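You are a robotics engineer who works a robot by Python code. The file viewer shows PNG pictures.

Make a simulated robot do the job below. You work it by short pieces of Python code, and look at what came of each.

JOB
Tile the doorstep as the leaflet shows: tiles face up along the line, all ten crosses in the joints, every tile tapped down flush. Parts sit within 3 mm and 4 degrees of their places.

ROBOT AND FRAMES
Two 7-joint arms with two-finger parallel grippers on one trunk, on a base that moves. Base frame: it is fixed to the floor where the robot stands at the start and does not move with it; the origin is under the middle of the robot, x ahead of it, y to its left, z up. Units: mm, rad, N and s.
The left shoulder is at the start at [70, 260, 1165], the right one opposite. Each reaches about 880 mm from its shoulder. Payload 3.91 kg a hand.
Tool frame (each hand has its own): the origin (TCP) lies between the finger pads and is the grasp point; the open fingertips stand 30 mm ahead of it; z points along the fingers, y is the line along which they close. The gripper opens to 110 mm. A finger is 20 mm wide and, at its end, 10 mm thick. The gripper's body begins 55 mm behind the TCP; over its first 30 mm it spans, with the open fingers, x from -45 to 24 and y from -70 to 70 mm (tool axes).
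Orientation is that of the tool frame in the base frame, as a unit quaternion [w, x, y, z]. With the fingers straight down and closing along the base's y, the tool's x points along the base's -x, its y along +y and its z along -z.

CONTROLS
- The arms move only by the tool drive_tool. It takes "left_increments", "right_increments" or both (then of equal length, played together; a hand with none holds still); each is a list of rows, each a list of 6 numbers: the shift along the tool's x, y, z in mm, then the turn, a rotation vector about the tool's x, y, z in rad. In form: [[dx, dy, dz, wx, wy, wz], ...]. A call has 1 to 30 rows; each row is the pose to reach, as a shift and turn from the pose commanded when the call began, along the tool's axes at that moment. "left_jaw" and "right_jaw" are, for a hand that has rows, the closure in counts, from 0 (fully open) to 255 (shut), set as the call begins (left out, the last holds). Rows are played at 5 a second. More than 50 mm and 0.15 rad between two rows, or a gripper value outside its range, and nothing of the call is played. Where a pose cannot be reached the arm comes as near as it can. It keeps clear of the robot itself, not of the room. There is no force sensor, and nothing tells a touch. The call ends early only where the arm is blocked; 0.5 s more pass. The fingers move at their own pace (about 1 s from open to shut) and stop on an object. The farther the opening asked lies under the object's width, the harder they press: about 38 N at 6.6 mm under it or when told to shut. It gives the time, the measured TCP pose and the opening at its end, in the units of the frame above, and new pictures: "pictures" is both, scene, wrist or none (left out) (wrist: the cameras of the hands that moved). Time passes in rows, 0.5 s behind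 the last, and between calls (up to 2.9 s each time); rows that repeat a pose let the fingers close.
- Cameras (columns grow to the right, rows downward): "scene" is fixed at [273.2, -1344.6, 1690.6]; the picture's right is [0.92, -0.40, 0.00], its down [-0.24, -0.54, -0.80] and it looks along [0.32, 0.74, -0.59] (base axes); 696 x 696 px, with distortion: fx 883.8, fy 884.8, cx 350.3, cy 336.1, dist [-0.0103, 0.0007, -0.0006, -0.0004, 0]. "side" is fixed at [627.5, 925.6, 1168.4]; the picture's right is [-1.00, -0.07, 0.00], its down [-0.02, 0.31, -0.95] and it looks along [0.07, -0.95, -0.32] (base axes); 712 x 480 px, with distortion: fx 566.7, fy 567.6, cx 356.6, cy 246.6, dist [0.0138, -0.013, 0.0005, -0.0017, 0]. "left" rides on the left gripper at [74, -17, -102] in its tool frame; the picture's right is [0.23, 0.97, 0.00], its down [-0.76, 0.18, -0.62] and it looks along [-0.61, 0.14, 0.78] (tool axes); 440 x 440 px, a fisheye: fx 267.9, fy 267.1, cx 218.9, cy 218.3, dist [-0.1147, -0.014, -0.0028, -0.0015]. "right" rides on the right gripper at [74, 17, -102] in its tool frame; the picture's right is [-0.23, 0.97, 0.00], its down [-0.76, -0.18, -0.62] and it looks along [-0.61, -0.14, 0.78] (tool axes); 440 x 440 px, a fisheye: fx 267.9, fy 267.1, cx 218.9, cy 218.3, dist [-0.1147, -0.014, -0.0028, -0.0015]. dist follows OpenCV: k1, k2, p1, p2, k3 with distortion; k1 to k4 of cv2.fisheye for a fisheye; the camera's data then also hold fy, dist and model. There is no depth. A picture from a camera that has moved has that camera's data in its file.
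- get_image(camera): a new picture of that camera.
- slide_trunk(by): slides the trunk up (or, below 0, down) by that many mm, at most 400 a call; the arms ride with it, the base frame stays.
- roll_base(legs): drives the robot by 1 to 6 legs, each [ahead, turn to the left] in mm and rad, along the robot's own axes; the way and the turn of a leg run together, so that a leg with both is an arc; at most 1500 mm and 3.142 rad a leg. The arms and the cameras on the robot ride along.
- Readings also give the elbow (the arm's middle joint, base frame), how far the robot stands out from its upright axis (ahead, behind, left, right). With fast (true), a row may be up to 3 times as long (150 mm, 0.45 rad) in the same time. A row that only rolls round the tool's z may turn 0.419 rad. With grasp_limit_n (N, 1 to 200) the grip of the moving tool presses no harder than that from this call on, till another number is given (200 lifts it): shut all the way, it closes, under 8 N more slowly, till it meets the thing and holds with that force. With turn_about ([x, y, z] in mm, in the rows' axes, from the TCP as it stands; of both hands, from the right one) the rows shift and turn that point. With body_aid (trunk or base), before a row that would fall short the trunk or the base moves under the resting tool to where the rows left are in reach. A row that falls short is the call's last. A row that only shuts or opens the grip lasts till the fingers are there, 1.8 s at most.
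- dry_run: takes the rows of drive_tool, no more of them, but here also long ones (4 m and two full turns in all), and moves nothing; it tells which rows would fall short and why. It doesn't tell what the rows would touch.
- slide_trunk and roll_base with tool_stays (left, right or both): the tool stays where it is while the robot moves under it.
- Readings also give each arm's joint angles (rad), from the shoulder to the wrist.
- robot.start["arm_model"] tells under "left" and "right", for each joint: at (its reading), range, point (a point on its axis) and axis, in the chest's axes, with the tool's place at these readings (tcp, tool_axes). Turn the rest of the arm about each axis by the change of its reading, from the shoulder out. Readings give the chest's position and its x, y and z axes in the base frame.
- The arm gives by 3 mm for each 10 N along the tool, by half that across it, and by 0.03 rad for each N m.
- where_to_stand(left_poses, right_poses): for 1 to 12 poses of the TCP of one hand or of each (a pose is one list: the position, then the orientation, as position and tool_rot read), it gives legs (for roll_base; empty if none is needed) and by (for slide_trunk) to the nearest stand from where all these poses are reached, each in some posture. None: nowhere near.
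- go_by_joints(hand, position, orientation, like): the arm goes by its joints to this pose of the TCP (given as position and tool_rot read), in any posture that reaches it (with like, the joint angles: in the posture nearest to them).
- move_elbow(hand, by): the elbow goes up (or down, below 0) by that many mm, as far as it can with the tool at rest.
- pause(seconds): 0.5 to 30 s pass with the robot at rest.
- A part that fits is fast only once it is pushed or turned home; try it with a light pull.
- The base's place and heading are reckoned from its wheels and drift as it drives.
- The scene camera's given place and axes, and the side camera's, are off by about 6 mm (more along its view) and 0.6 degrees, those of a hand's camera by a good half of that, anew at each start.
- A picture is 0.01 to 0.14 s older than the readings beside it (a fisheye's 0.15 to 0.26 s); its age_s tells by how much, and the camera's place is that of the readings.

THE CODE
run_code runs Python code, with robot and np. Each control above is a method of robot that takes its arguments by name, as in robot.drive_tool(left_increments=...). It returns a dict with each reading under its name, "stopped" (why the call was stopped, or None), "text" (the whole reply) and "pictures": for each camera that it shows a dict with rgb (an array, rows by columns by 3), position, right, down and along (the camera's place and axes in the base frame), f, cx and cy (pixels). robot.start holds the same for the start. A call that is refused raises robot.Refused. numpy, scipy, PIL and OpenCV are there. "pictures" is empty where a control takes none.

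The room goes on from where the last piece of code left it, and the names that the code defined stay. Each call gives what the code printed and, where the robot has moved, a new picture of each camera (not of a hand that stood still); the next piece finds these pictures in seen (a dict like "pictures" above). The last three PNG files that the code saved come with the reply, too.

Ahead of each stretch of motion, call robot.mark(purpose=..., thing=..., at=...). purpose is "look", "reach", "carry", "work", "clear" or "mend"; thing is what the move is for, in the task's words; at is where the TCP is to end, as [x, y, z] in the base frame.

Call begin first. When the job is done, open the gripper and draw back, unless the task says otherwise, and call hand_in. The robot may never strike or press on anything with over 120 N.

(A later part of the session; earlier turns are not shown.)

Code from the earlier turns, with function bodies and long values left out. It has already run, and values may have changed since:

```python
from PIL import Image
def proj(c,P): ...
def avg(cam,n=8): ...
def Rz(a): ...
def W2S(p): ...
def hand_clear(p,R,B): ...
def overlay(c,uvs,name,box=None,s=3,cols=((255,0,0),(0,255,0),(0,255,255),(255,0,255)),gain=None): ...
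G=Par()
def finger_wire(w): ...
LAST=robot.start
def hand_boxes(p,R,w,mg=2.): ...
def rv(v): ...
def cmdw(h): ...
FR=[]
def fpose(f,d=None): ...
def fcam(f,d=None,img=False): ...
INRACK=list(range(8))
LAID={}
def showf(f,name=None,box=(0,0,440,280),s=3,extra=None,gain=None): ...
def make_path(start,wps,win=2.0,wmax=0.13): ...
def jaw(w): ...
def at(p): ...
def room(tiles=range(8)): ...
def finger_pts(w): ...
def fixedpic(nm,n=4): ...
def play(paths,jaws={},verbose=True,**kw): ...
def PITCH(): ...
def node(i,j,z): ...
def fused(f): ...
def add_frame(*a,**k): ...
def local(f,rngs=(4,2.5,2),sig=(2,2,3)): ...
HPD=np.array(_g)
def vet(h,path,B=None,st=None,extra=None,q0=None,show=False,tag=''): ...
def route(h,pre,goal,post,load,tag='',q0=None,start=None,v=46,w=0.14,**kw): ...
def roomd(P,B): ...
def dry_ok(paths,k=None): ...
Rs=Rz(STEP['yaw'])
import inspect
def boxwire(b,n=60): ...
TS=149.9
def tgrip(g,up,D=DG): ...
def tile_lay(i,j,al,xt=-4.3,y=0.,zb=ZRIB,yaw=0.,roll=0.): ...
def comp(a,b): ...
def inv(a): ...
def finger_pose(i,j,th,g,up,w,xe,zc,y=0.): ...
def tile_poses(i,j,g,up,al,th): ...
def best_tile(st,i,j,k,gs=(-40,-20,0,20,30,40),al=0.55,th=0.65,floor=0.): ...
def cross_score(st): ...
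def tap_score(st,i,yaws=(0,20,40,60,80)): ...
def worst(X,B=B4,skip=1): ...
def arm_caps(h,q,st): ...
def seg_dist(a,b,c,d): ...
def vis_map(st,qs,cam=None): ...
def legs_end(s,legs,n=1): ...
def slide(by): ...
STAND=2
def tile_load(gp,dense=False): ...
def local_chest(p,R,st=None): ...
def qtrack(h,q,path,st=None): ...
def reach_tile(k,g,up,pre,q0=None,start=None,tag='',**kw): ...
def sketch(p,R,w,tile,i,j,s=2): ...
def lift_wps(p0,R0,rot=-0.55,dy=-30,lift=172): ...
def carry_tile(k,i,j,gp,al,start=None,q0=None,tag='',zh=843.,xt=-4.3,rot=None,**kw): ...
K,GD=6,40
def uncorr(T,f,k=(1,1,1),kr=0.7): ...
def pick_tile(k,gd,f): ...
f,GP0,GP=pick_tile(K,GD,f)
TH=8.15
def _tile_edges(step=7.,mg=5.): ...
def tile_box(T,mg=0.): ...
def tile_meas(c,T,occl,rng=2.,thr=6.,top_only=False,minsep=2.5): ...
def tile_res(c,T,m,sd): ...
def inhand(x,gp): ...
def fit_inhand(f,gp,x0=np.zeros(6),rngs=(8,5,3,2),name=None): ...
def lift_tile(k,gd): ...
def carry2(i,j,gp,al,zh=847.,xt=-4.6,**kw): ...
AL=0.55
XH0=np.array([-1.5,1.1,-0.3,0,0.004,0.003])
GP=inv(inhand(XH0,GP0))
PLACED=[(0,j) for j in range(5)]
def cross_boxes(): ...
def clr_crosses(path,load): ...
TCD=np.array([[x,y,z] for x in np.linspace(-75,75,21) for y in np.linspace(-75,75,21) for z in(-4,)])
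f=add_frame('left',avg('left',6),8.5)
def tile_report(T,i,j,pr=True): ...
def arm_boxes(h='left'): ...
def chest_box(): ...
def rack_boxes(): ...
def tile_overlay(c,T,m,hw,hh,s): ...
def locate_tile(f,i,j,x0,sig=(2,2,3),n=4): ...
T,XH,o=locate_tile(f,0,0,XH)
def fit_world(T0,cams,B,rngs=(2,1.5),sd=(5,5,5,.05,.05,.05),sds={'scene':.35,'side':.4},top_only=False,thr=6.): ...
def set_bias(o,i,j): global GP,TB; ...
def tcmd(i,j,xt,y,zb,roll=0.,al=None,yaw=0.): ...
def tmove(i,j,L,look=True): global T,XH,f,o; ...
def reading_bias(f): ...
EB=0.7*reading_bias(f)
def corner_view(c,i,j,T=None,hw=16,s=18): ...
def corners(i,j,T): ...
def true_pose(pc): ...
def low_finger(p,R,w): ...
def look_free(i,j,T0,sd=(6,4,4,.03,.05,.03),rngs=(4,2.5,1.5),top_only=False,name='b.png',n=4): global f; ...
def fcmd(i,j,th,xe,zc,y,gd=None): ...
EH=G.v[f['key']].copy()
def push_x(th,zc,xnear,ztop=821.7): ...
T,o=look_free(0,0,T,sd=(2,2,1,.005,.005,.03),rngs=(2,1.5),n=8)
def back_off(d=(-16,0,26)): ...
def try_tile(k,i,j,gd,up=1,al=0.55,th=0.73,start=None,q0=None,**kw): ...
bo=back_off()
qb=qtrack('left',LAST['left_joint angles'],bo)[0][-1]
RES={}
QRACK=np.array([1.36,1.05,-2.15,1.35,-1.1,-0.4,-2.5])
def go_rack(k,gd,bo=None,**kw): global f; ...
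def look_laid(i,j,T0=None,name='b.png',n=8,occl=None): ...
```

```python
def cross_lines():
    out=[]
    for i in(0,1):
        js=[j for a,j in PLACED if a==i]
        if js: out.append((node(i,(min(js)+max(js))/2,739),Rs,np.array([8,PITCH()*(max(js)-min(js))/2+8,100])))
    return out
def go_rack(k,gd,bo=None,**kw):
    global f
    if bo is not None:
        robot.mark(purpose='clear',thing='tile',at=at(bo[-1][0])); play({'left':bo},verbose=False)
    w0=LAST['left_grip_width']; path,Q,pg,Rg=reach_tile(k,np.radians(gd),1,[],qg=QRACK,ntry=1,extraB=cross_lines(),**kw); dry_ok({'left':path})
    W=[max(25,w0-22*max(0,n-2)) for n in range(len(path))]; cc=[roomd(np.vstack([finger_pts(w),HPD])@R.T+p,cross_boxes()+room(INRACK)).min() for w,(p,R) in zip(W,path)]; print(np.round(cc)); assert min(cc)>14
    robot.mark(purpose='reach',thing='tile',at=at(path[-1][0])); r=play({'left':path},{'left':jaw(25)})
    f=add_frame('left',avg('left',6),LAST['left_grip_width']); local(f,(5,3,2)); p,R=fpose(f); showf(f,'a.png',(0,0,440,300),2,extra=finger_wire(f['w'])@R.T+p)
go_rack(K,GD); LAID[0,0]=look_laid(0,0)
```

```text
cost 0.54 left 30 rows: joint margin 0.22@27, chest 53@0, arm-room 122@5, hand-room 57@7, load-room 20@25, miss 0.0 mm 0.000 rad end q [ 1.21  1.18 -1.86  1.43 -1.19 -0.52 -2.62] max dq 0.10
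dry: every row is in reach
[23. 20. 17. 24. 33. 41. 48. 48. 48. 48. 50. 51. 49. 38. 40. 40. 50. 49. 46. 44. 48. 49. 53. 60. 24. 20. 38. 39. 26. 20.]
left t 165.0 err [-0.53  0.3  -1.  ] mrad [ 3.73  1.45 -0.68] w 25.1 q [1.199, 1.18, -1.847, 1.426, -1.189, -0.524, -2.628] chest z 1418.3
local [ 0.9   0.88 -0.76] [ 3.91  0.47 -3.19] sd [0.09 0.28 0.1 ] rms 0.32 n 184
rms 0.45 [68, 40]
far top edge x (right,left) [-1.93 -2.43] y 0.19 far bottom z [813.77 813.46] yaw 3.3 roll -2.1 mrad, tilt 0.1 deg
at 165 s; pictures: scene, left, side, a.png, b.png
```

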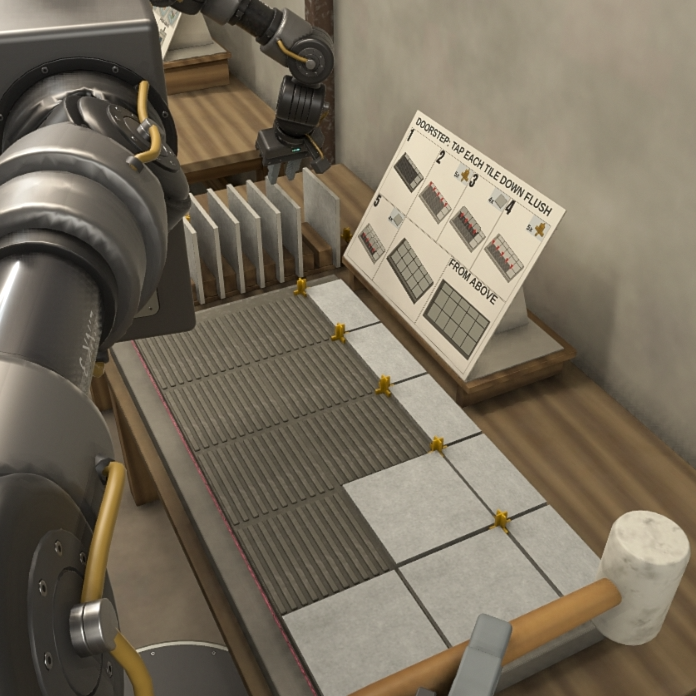

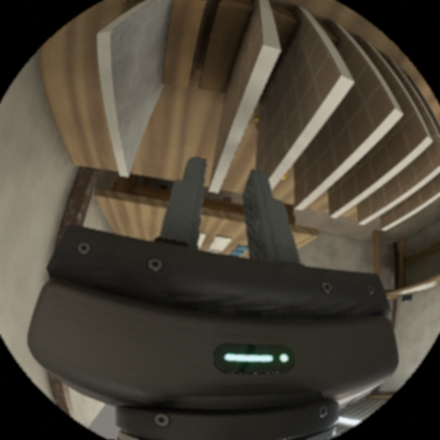

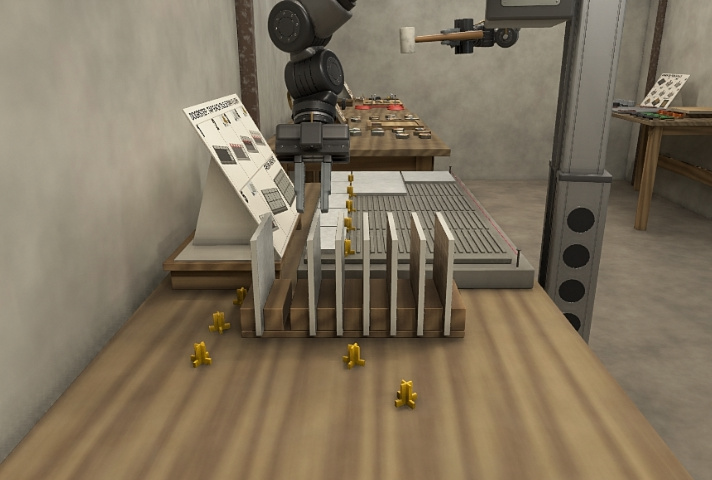

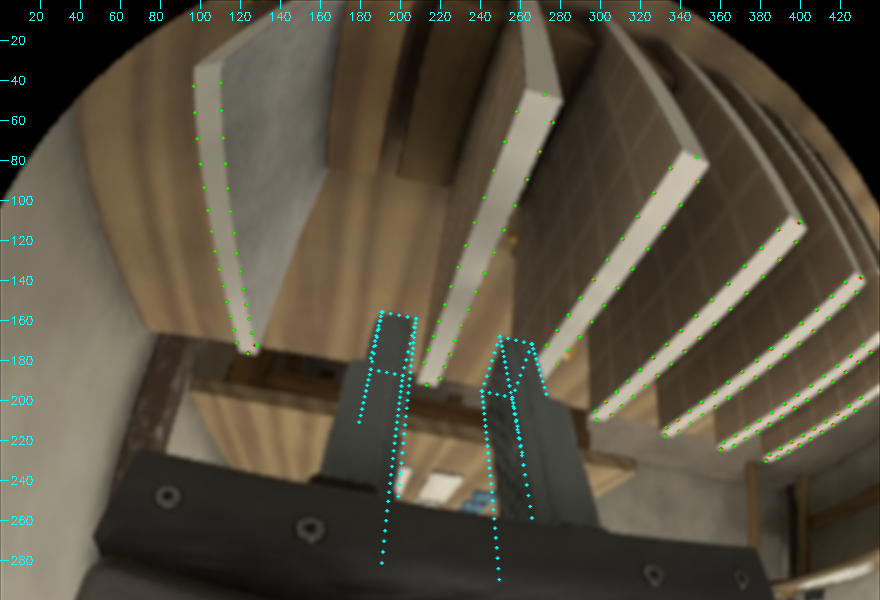

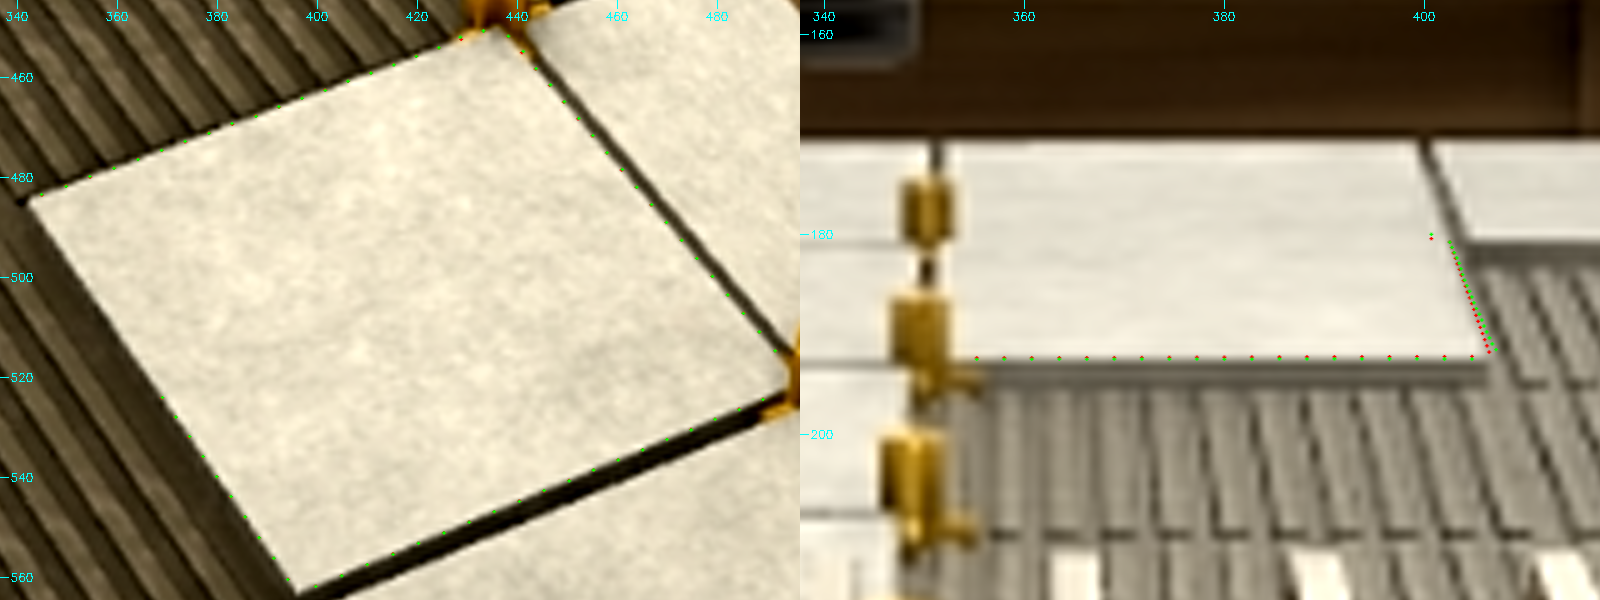

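```python
def lift_tile(k,gd,rot=None):
    p0,R0=cmdw('left'); tiles=[t for t in INRACK if t!=k]; path=make_path((p0,R0),lift_wps(p0,R0,-min(0.52,np.radians(gd)+0.05) if rot is None else rot))
    vet('left',path,B=room(tiles),extra=tile_load(GP0,True)); dry_ok({'left':path}); robot.mark(purpose='carry',thing='tile',at=at(path[-1][0])); r=play({'left':path}); INRACK.remove(k)
    return add_frame('left',avg('left',4),8.5)
def fetch(k,gd):
    global f,GP0,GP,XH,XH0
    f,GP0,g2=pick_tile(k,gd,f); assert 7.5<LAST['left_grip_width']<9.8
    x0=np.r_[(GP0[0]-g2[0])*[1,1,0],0,0,0]; f=lift_tile(k,gd); XH=fit_inhand(f,GP0,x0); XH0=np.r_[(XH[:2]+x0[:2])/2,-0.2,0.001,0.002,0.3*XH[5]]; GP=inv(inhand(XH0,GP0)); assert abs(XH[5])<0.03
QLAY=np.array([0,0.5,-1.4,1.9,0.9,-0.4,-1.1])
def bring(i,j,zh=846.,xt=-4.6,y=0.,**kw):
    global f,T,XH,o,EB,XH0
    ph,Rh=comp(tile_lay(i,j,AL,xt=xt-TB0['xt'],y=y-TB0['y'],zb=zh-TB0['zb'],yaw=-TB0['yaw']),GP); xf=lambda p,R:(3*np.maximum(0,np.abs(R[:,2,:]@GP[1][1])-0.48))[:,None]
    path,Q=route('left',[],(ph+[0,0,40],Rh),[(ph,Rh,20)],tile_load(GP),xfeat=xf,mload=42.,extraB=cross_lines(),qg=QLAY,ntry=1,**kw); L=(TCD-GP[0])@GP[1]
    cr=min(roomd(L@R.T+p,room(INRACK)).min() for p,R in path[:-3]); cc=clr_crosses(path,L); print('twist %.2f room %.0f crosses'%(max(abs(R[2]@GP[1][1]) for p,R in path),cr),cc[-8:].round()); assert cr>14 and cc[:-3].min()>18; dry_ok({'left':path})
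    robot.mark(purpose='carry',thing='tile',at=at(path[-1][0])); r=play({'left':path})
    f=add_frame('left',avg('left',6),8.5); a,b,c_,d_=fused(f); Rs_=Rz(G.v['st%d'%STAND][2]); G.add(f['key'],np.r_[Rs_@(a+b)/2,Rs_@(c_+d_)/2]+EB*0.7,[1,1,1,.003,.003,.003])
    XH=fit_inhand(f,GP0,XH); T,XH,o=locate_tile(f,i,j,XH); EB=0.8*reading_bias(f); set_bias(o,i,j)
_lt=inspect.getsource(locate_tile).replace("f['occl']=[tile_box(T,3.)]+cross_boxes()","f['occl']=[tile_box(T,3.)]+cross_boxes()+[tile_box(t,0.5) for t in LAID.values()]"); exec(_lt,globals())
TB0=dict(xt=-2.0,y=-2.2,zb=-1.6,yaw=-0.007)
fetch(K,GD); bring(0,1)
```

```text
left 4 rows: joint margin 0.29@0, chest 173@3, arm-room 115@3, hand-room 34@3, load-room 5@2, miss 0.0 mm 0.000 rad end q [ 1.1   1.1  -1.87  1.3  -1.05 -0.49 -2.66] max dq 0.05
left t 167.1 err [-0.71  0.33 -0.58] mrad [ 7.52  3.69 -2.56] w 8.9 q [1.087, 1.098, -1.868, 1.295, -1.047, -0.503, -2.663] chest z 1418.3
local [ 0.79  0.26 -1.6 ] [ 5.95  1.7  -2.61] sd [0.14 0.35 0.11] rms 0.46 n 73
grip [-71.71   7.27   0.04] nominal [-72.93   6.92   0.  ] turn [ 0.38 -1.14 -3.31]
left 9 rows: joint margin 0.02@8, chest 174@0, arm-room 122@0, hand-room 37@0, load-room -17@1, miss 0.0 mm 0.000 rad end q [ 1.49  1.44 -1.62  1.54 -1.44 -0.01 -2.85] max dq 0.12
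dry: every row is in reach
left t 169.4 err [-1.24  1.94  1.25] mrad [4.03 1.79 2.49] w 8.9 q [1.511, 1.445, -1.639, 1.543, -1.445, -0.01, -2.843] chest z 1417.4
in hand [-2.02 -0.03 -0.61] [5.79 1.87 5.74] sd [0.56 0.38 0.16] [1.44 1.3  3.58] rms 0.59 n 78
cost 0.82 left 29 rows: joint margin 0.04@0, chest 96@28, arm-room 143@28, hand-room 79@28, load-room 30@28, miss 0.0 mm 0.000 rad end q [-0.13  0.49 -1.31  1.98  0.9  -0.4  -1.18] max dq 0.19
twist 0.52 room 48 crosses [75. 71. 65. 57. 45. 28. 14.  9.]
dry: every row is in reach
left t 175.6 err [-1.15  1.06 -1.63] mrad [ 0.12  5.98 -4.56] w 8.9 q [-0.119, 0.499, -1.323, 1.972, 0.909, -0.408, -1.171] chest z 1419.6
in hand [-1.78  0.18 -0.23] [ 1.01  1.65 -2.26] sd [0.55 0.38 0.16] [1.24 1.16 3.06] rms 0.58 n 83
hand error [-1.24 -1.22 -1.55] [  1.64   5.46 -10.32] in hand [-1.15  0.13 -0.05] [-1.4   2.63  4.64] rms 0.72 [95, 77] 43
far top edge x (right,left) [-3.88 -3.95] y 0.66 far bottom z [845.01 845.24] yaw 0.4 roll 1.5 mrad, tilt 31.9 deg
{'xt': -1.3551, 'y': -1.5537, 'zb': -2.4077, 'yaw': -0.0066, 'roll': 0.0015}
at 176 s; pictures: scene, left, side, b.png, a.png
```

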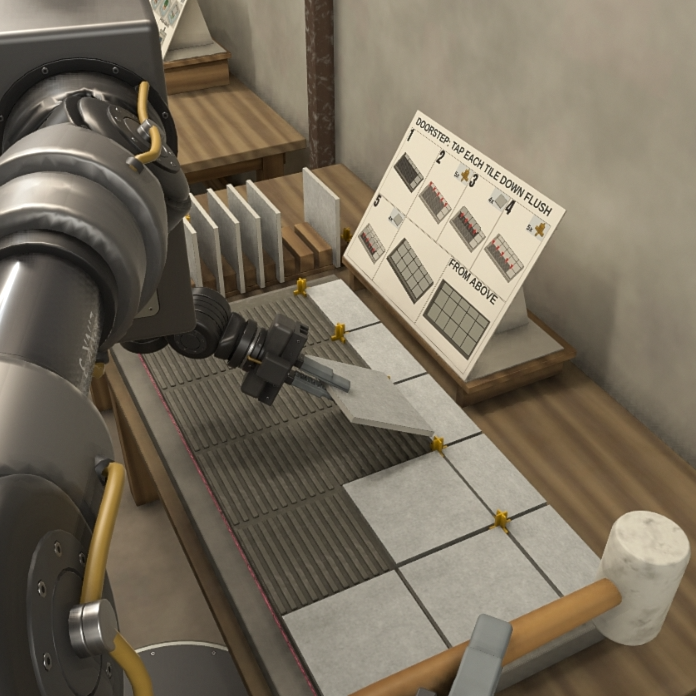

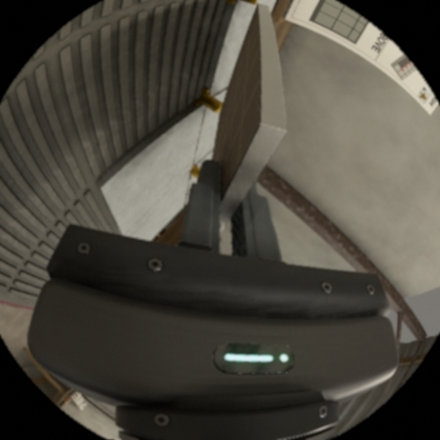

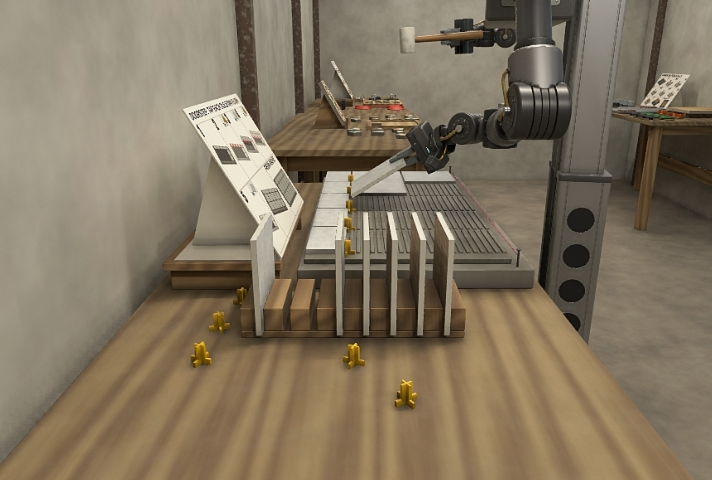

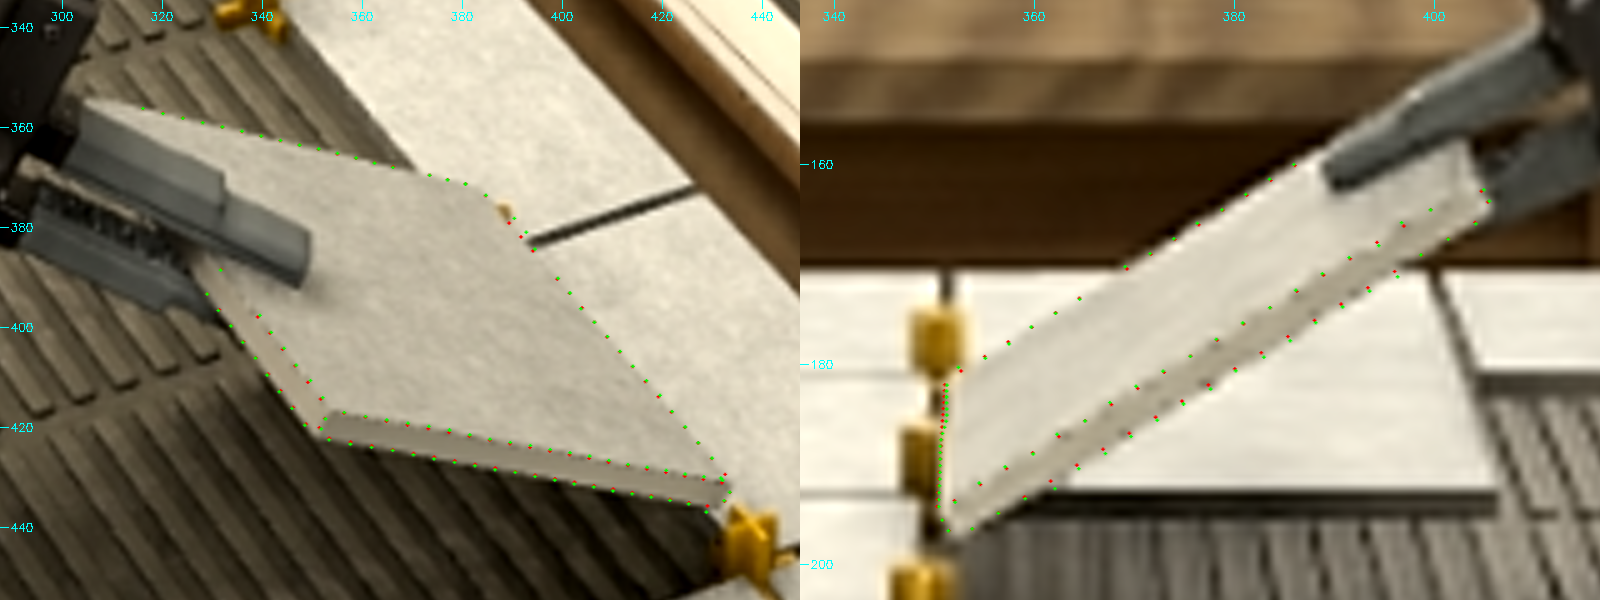

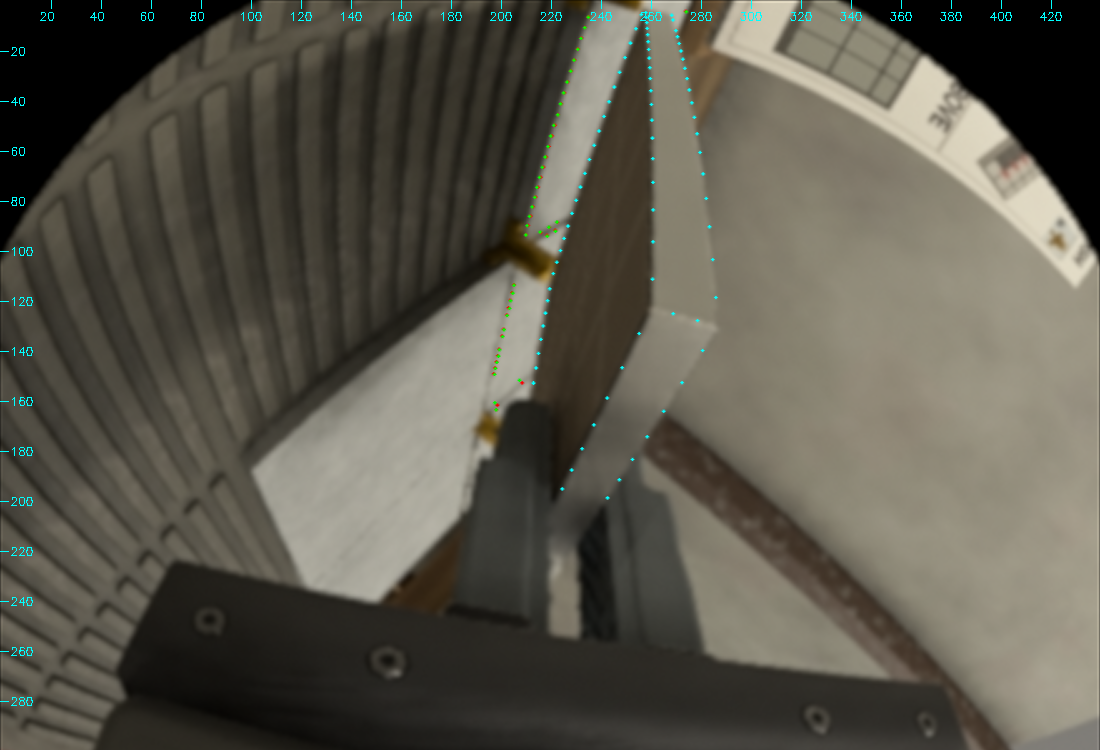

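```python
tmove(0,1,[(-4.2,0.65,841,0),(-4.4,0.6,836,0),(-4.4,0.6,830,0),(-4.3,0.4,824,0),(-4.2,0.3,821.5,0)]); corners(0,1,T)
```

```text
left t 177.0 err [-1.53 -0.4  -1.82] mrad [ 1.61  6.28 -4.14] w 8.9 q [-0.115, 0.489, -1.321, 1.88, 0.88, -0.358, -1.103] chest z 1419.5
hand error [-1.63 -1.33 -1.72] [ 3.85  4.2  -5.58] in hand [-1.32  0.11 -0.14] [-0.12  4.26  1.9 ] rms 0.57 [96, 66] 9
far top edge x (right,left) [-4.59 -4.85] y 0.61 far bottom z [821.13 821.39] yaw 1.7 roll 1.8 mrad, tilt 31.9 deg
at 177 s; pictures: scene, left, side, b.png, a.png, c.png
```

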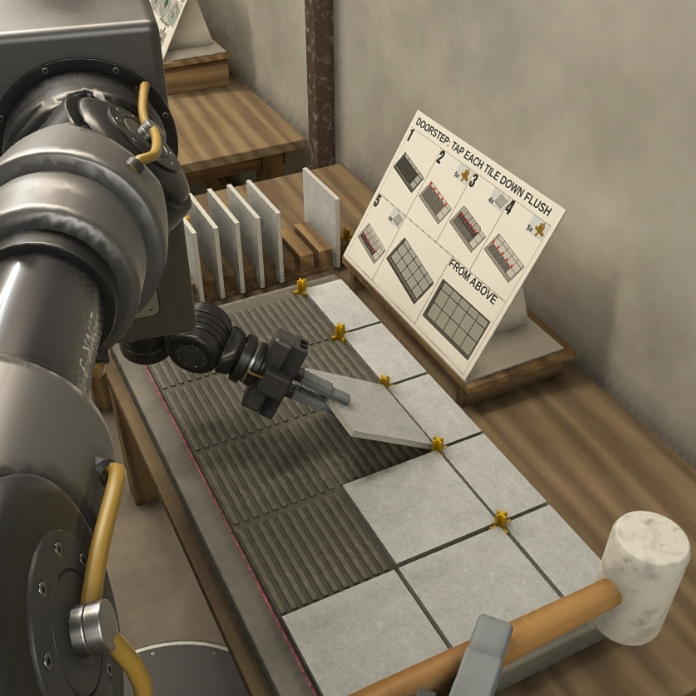

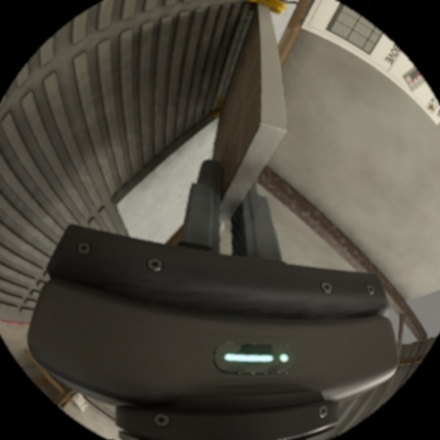

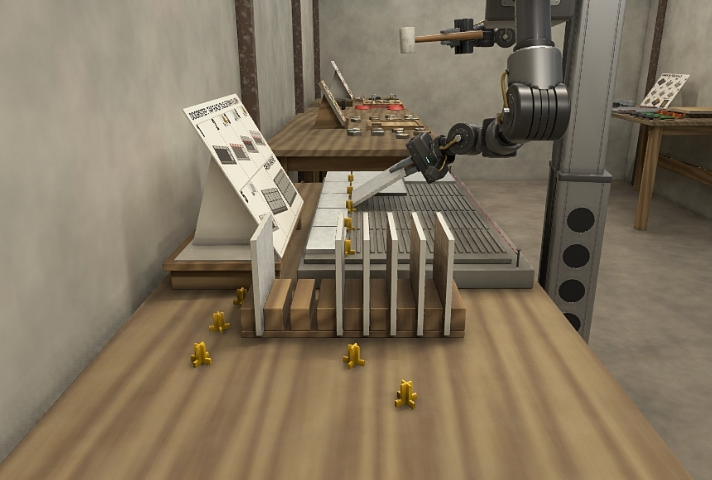

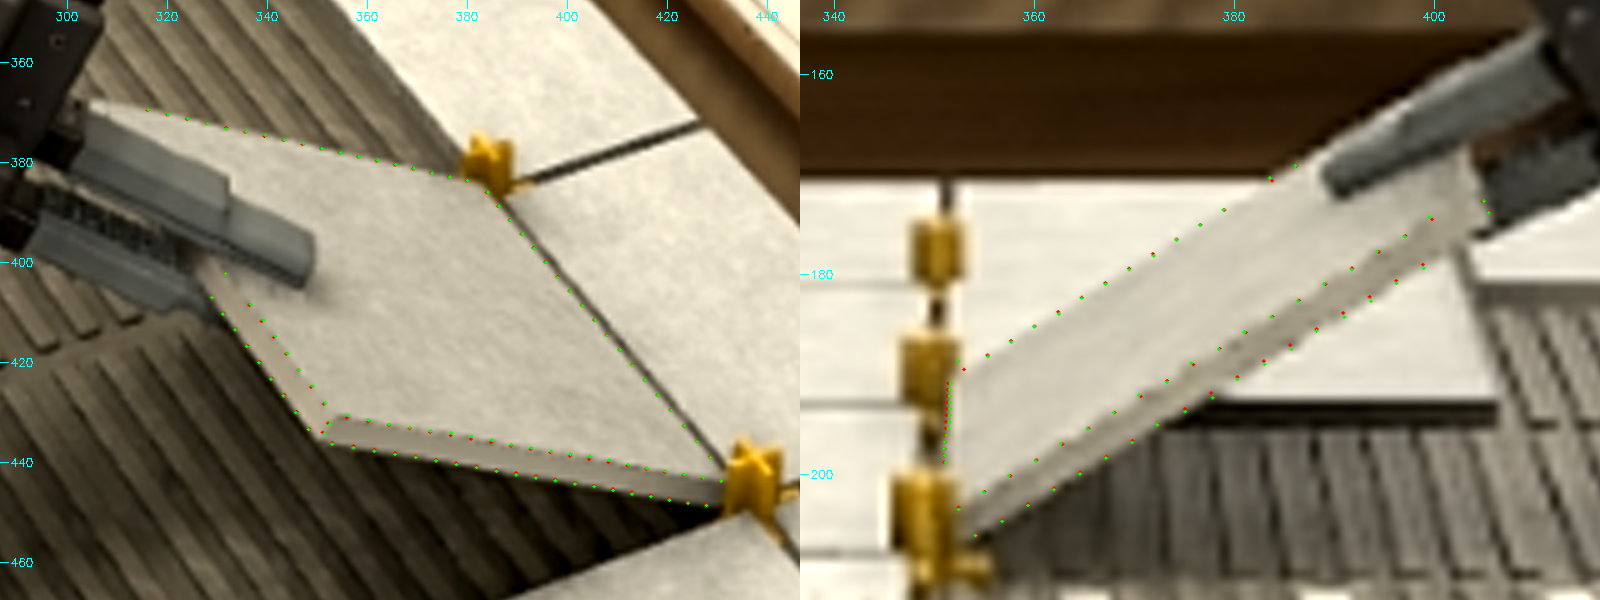

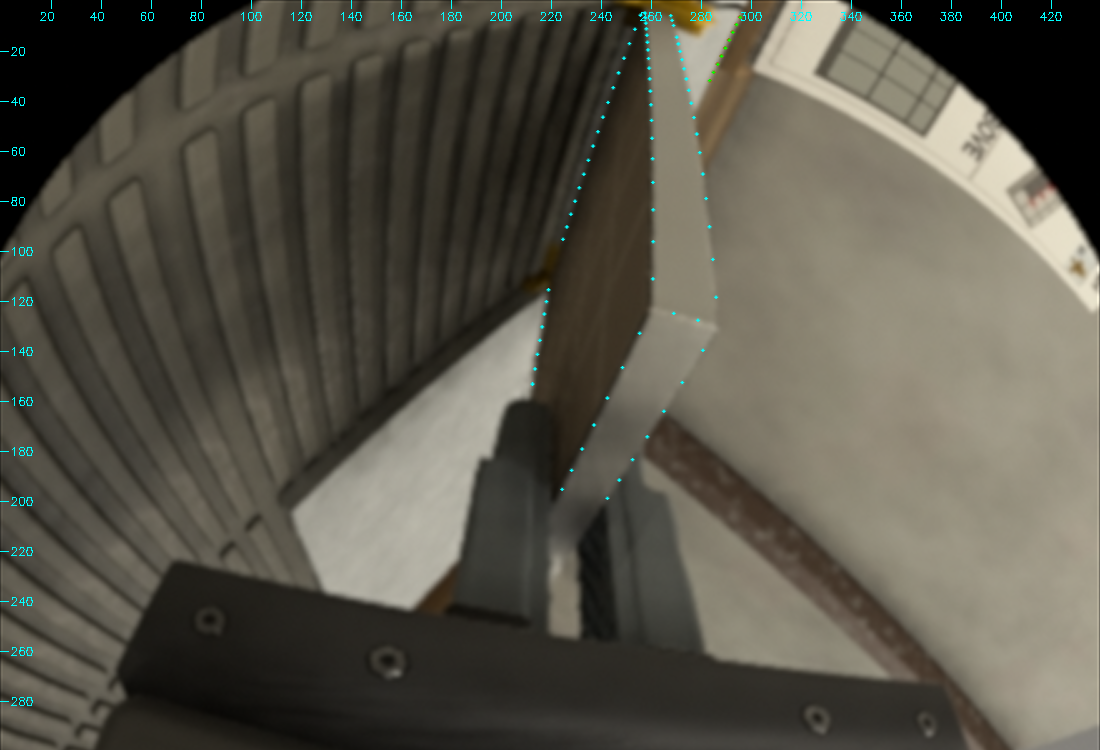

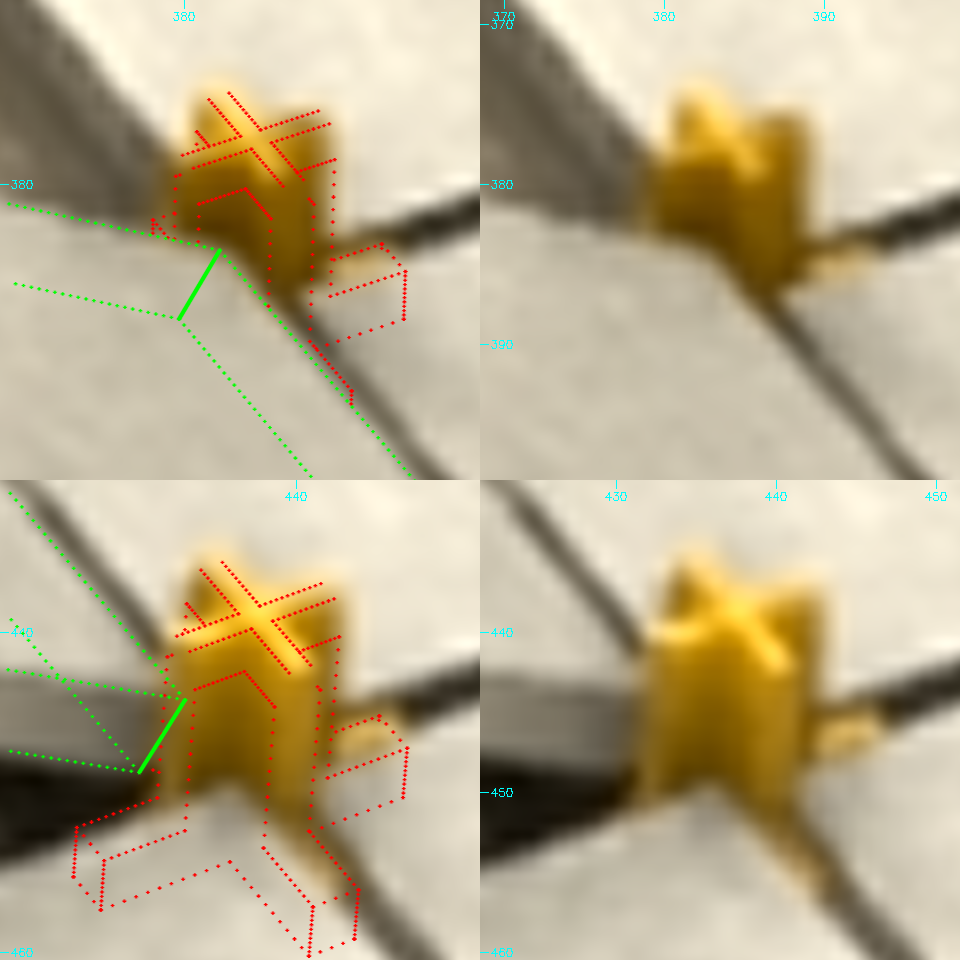

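```python
set_bias(o,0,1); tmove(0,1,[(-4.1,0.1,819.5,0),(-3.8,0.0,816.5,0),(-3.6,0.0,813,0)]); corners(0,1,T)
```

```text
{'xt': -1.9101, 'y': -1.2652, 'zb': -2.5823, 'yaw': -0.0048, 'roll': 0.0033}
left t 178.0 err [-1.46  0.11 -3.39] mrad [ 5.68 -9.14  0.07] w 8.9 q [-0.115, 0.476, -1.319, 1.838, 0.878, -0.323, -1.086] chest z 1419.7
hand error [-1.01 -0.74 -1.62] [ 6.35 -6.72 -0.32] in hand [-1.74 -0.02 -0.15] [ 0.15  0.3  -3.15] rms 0.69 [93, 65] 13
far top edge x (right,left) [-2.1  -2.21] y 0.56 far bottom z [815.08 814.97] yaw 0.8 roll -0.7 mrad, tilt 31.0 deg
at 178 s; pictures: scene, left, side, b.png, a.png, c.png
```

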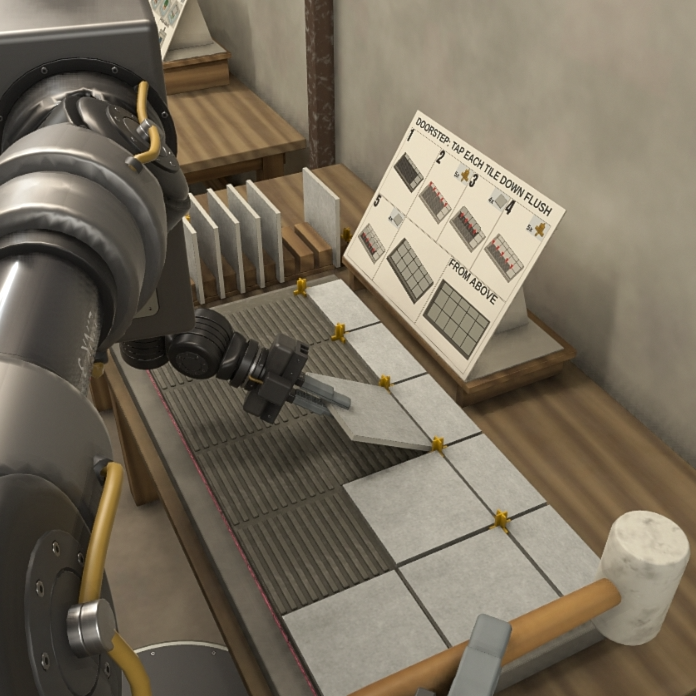

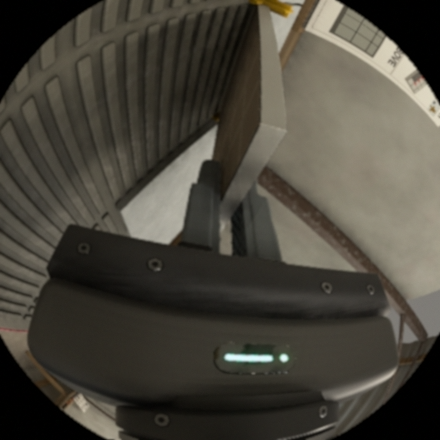

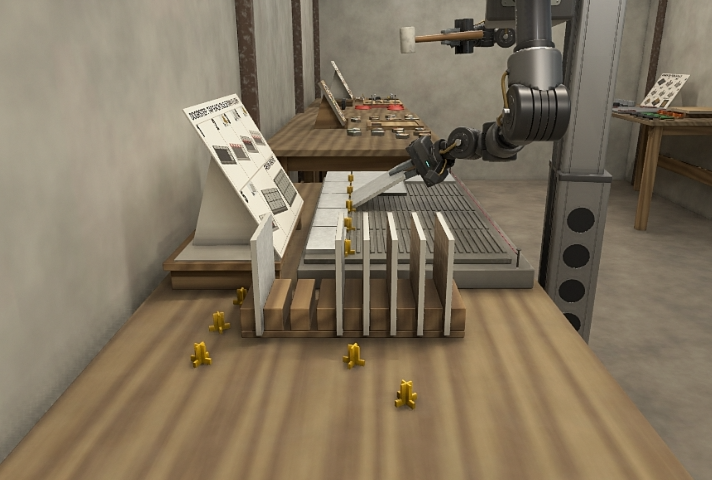

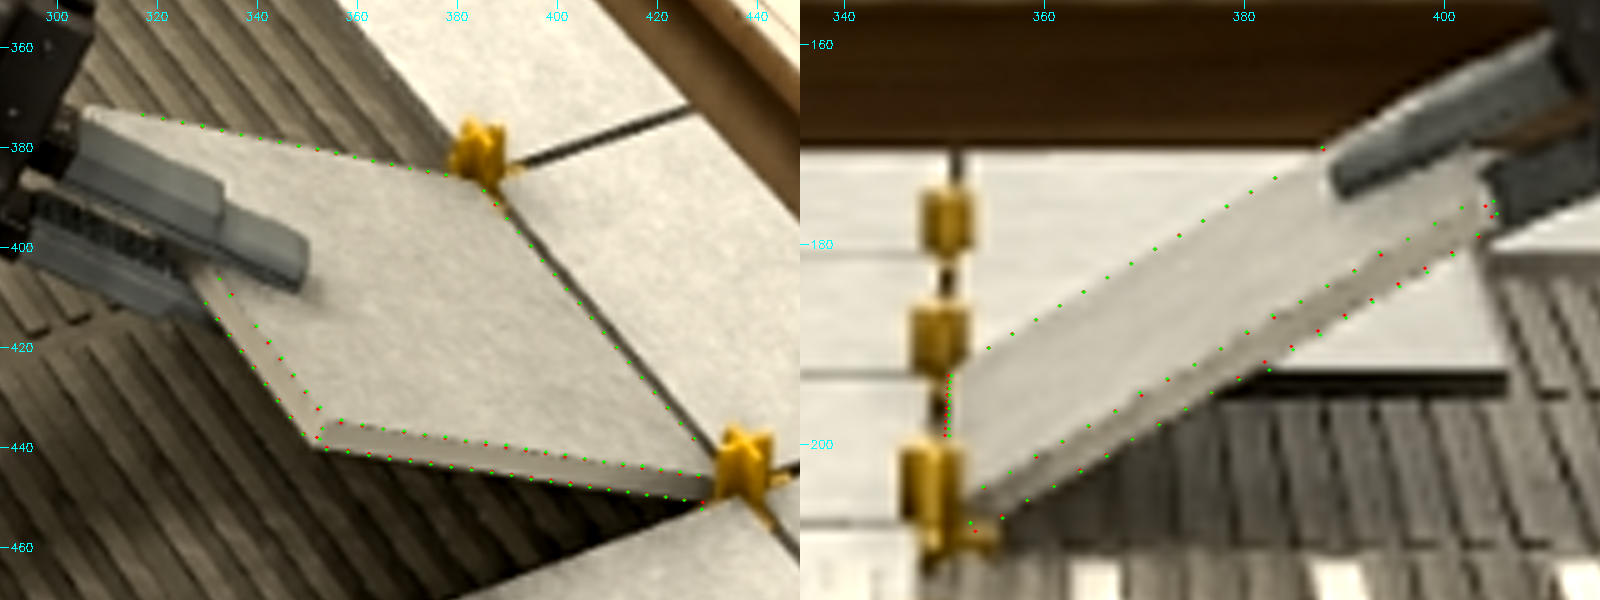

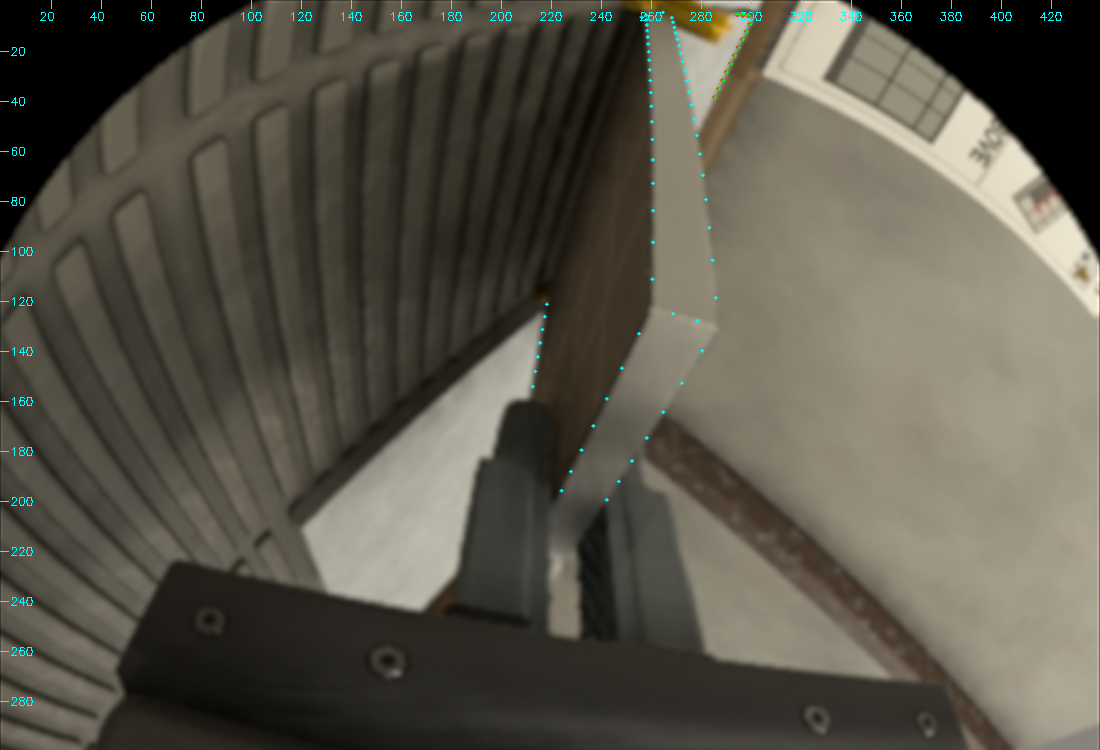

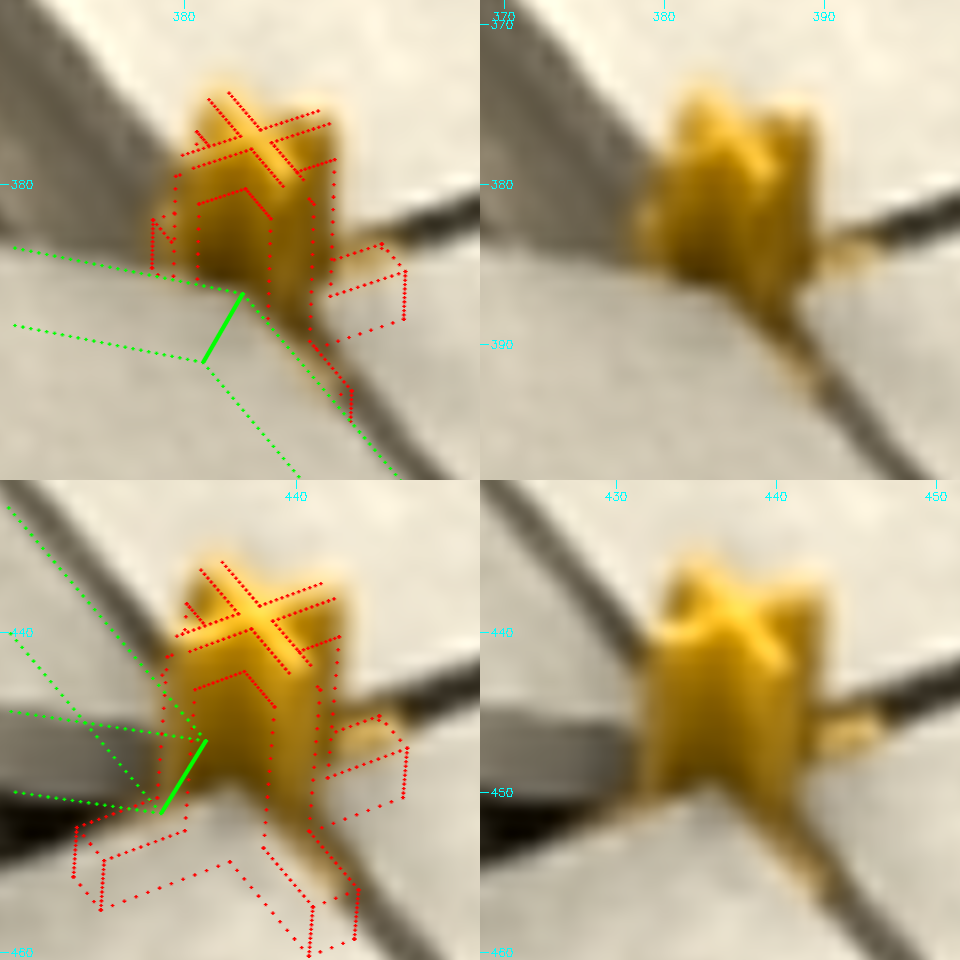

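```python
ZRIB=815.1
def let_down(i,j,th=42,zc=817.8,comp_mm=2.):
    global T,o,EH
    p0,R0=cmdw('left'); u_=T[1][:,0]; hold=[(p0+u_*s*comp_mm,R0) for s in(0,0.1,0.3,0.6,0.85,1)]; xb=np.mean(o['xt'])-8*np.sin(o['al'])
    pt=(hold[-1][0]+EH[:3],rv(EH[3:])@R0); z0,c0=low_finger(*pt,110); x0=c0[0]+PITCH()*i; y0=c0[1]-PITCH()*(j+.5); xe=xb-TS-4.5; a0=np.degrees(AL); print('after opening: lowest %.1f corner'%z0,x0,y0,'to',xe); assert z0>816.5
    W=[(*fcmd(i,j,a0+(th-a0)*s,x0+(xe-x0)*t,z0+(zc-z0)*min(1,1.6*s),y0*(1-t)-2*t),7) for s,t in((.45,.35),(1,.8),(1,1))]
    path=hold+make_path(hold[-1],W,win=1.5); vet('left',path,extra=finger_pts(110)); dry_ok({'left':path})
    robot.mark(purpose='carry',thing='tile',at=at(path[-1][0])); r=play({'left':path},{'left':0})
    T,o=look_free(i,j,tile_lay(i,j,0.,xt=xb,y=o['y']*0.5,zb=813.6),sd=(6,3,1.5,.01,.01,.03),top_only=True)
    f['occl']=[tile_box(T,1.)]+cross_boxes()+[tile_box(t,0.5) for t in LAID.values()]; local(f,(3,2,1.5),sig=(1.2,1.2,1.2)); print(low_finger(*fpose(f),110.3))
EH=G.v[FR[-2]['key']].copy(); print(EH); let_down(0,1)
```

```text
[-1.63 -1.33 -1.72  0.    0.   -0.01]
after opening: lowest 821.2 corner -130.88142646570472 0.4629729380874039 to -160.67534036963758
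left 11 rows: joint margin 0.60@0, chest 94@0, arm-room 109@5, hand-room 45@5, load-room -1@9, miss 0.0 mm 0.000 rad end q [-0.11  0.5  -1.31  1.91  0.79 -0.51 -0.99] max dq 0.07
dry: every row is in reach
left t 181.4 err [-1.88 -1.23 -1.59] mrad [2.7  5.12 2.66] w 109.9 q [-0.115, 0.497, -1.306, 1.915, 0.791, -0.515, -0.99] chest z 1419.6
rms 1.12 [43, 17]
far top edge x (right,left) [-10.06 -13.57] y -1.43 far bottom z [810.66 816.35] yaw 23.4 roll 38.0 mrad, tilt 0.6 deg
local [-1.46 -1.06 -1.99] [1.59 3.69 1.11] sd [0.62 0.5  0.44] rms 0.86 n 165
(np.float64(817.4260178709117), array([-160.52,  230.87,  824.86]))
at 181 s; pictures: scene, left, side, b.png
```

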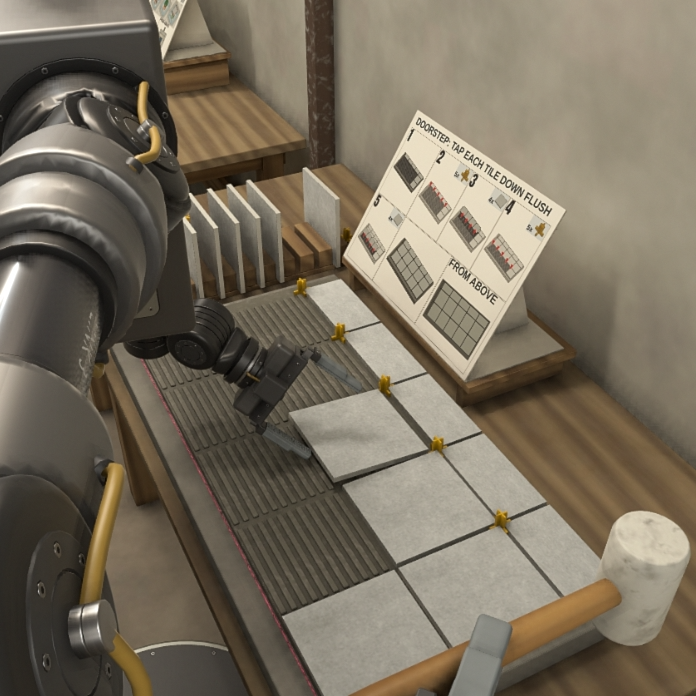

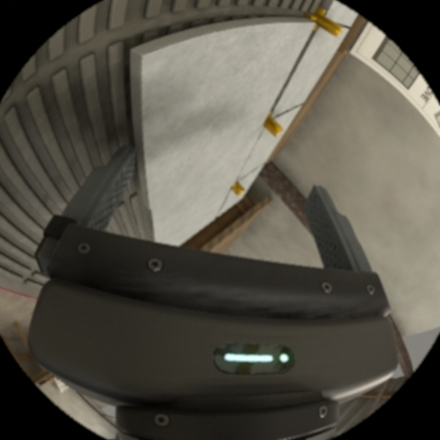

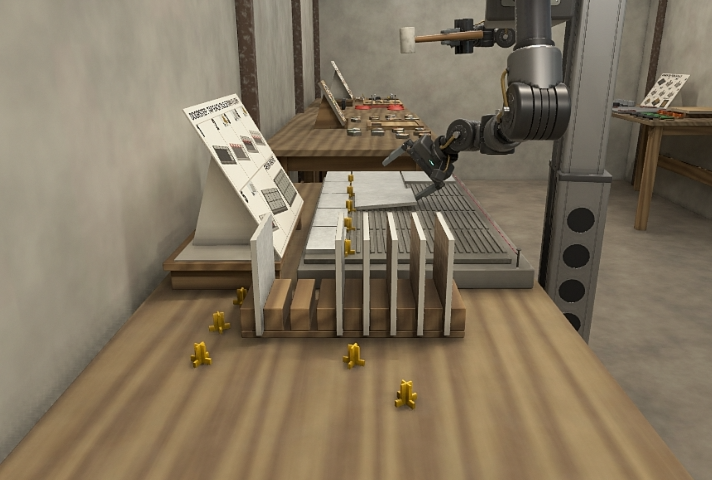

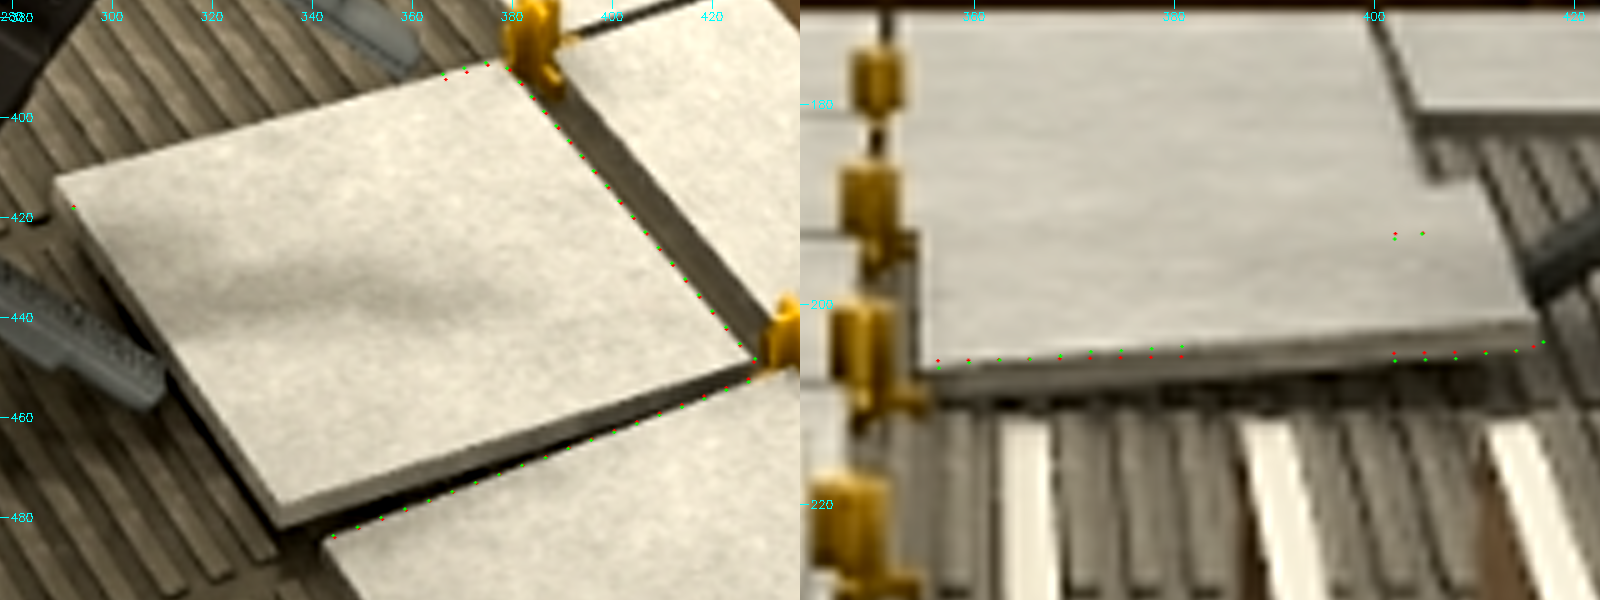

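```python
T,o=look_free(0,1,tile_lay(0,1,0.065,xt=-13,y=0,zb=815),sd=(4,3,1.5,.01,.02,.03),rngs=(3,2,1.5),n=6)
f['occl']=[tile_box(T,1.)]+cross_boxes()+[tile_box(t,0.5) for t in LAID.values()]; local(f,(3,2,1.5),sig=(1.2,1.2,1.2)); p,R=fpose(f); print(low_finger(p,R,110.3))
print('near bottom edge',W2S(T[0]+T[1]@[-TS/2,0,-TH/2]))
c=fcam(f,img=True); overlay(c,[proj(c,boxwire(tile_box(T),40)),proj(c,finger_wire(110)@R.T+p)],'a.png',(70,0,370,260),4,gain=1); corners(0,1,T)
```

```text
rms 0.61 [112, 86]
far top edge x (right,left) [-12.62 -13.42] y 0.10 far bottom z [815.22 815.32] yaw 5.4 roll 0.7 mrad, tilt 4.6 deg
local [-1.47 -1.08 -2.  ] [1.56 3.77 1.18] sd [0.62 0.5  0.44] rms 0.88 n 167
(np.float64(817.4193324731426), array([-160.53,  230.85,  824.85]))
near bottom edge [-163.09  232.13  827.21]
at 181 s; pictures: b.png, a.png, c.png
```

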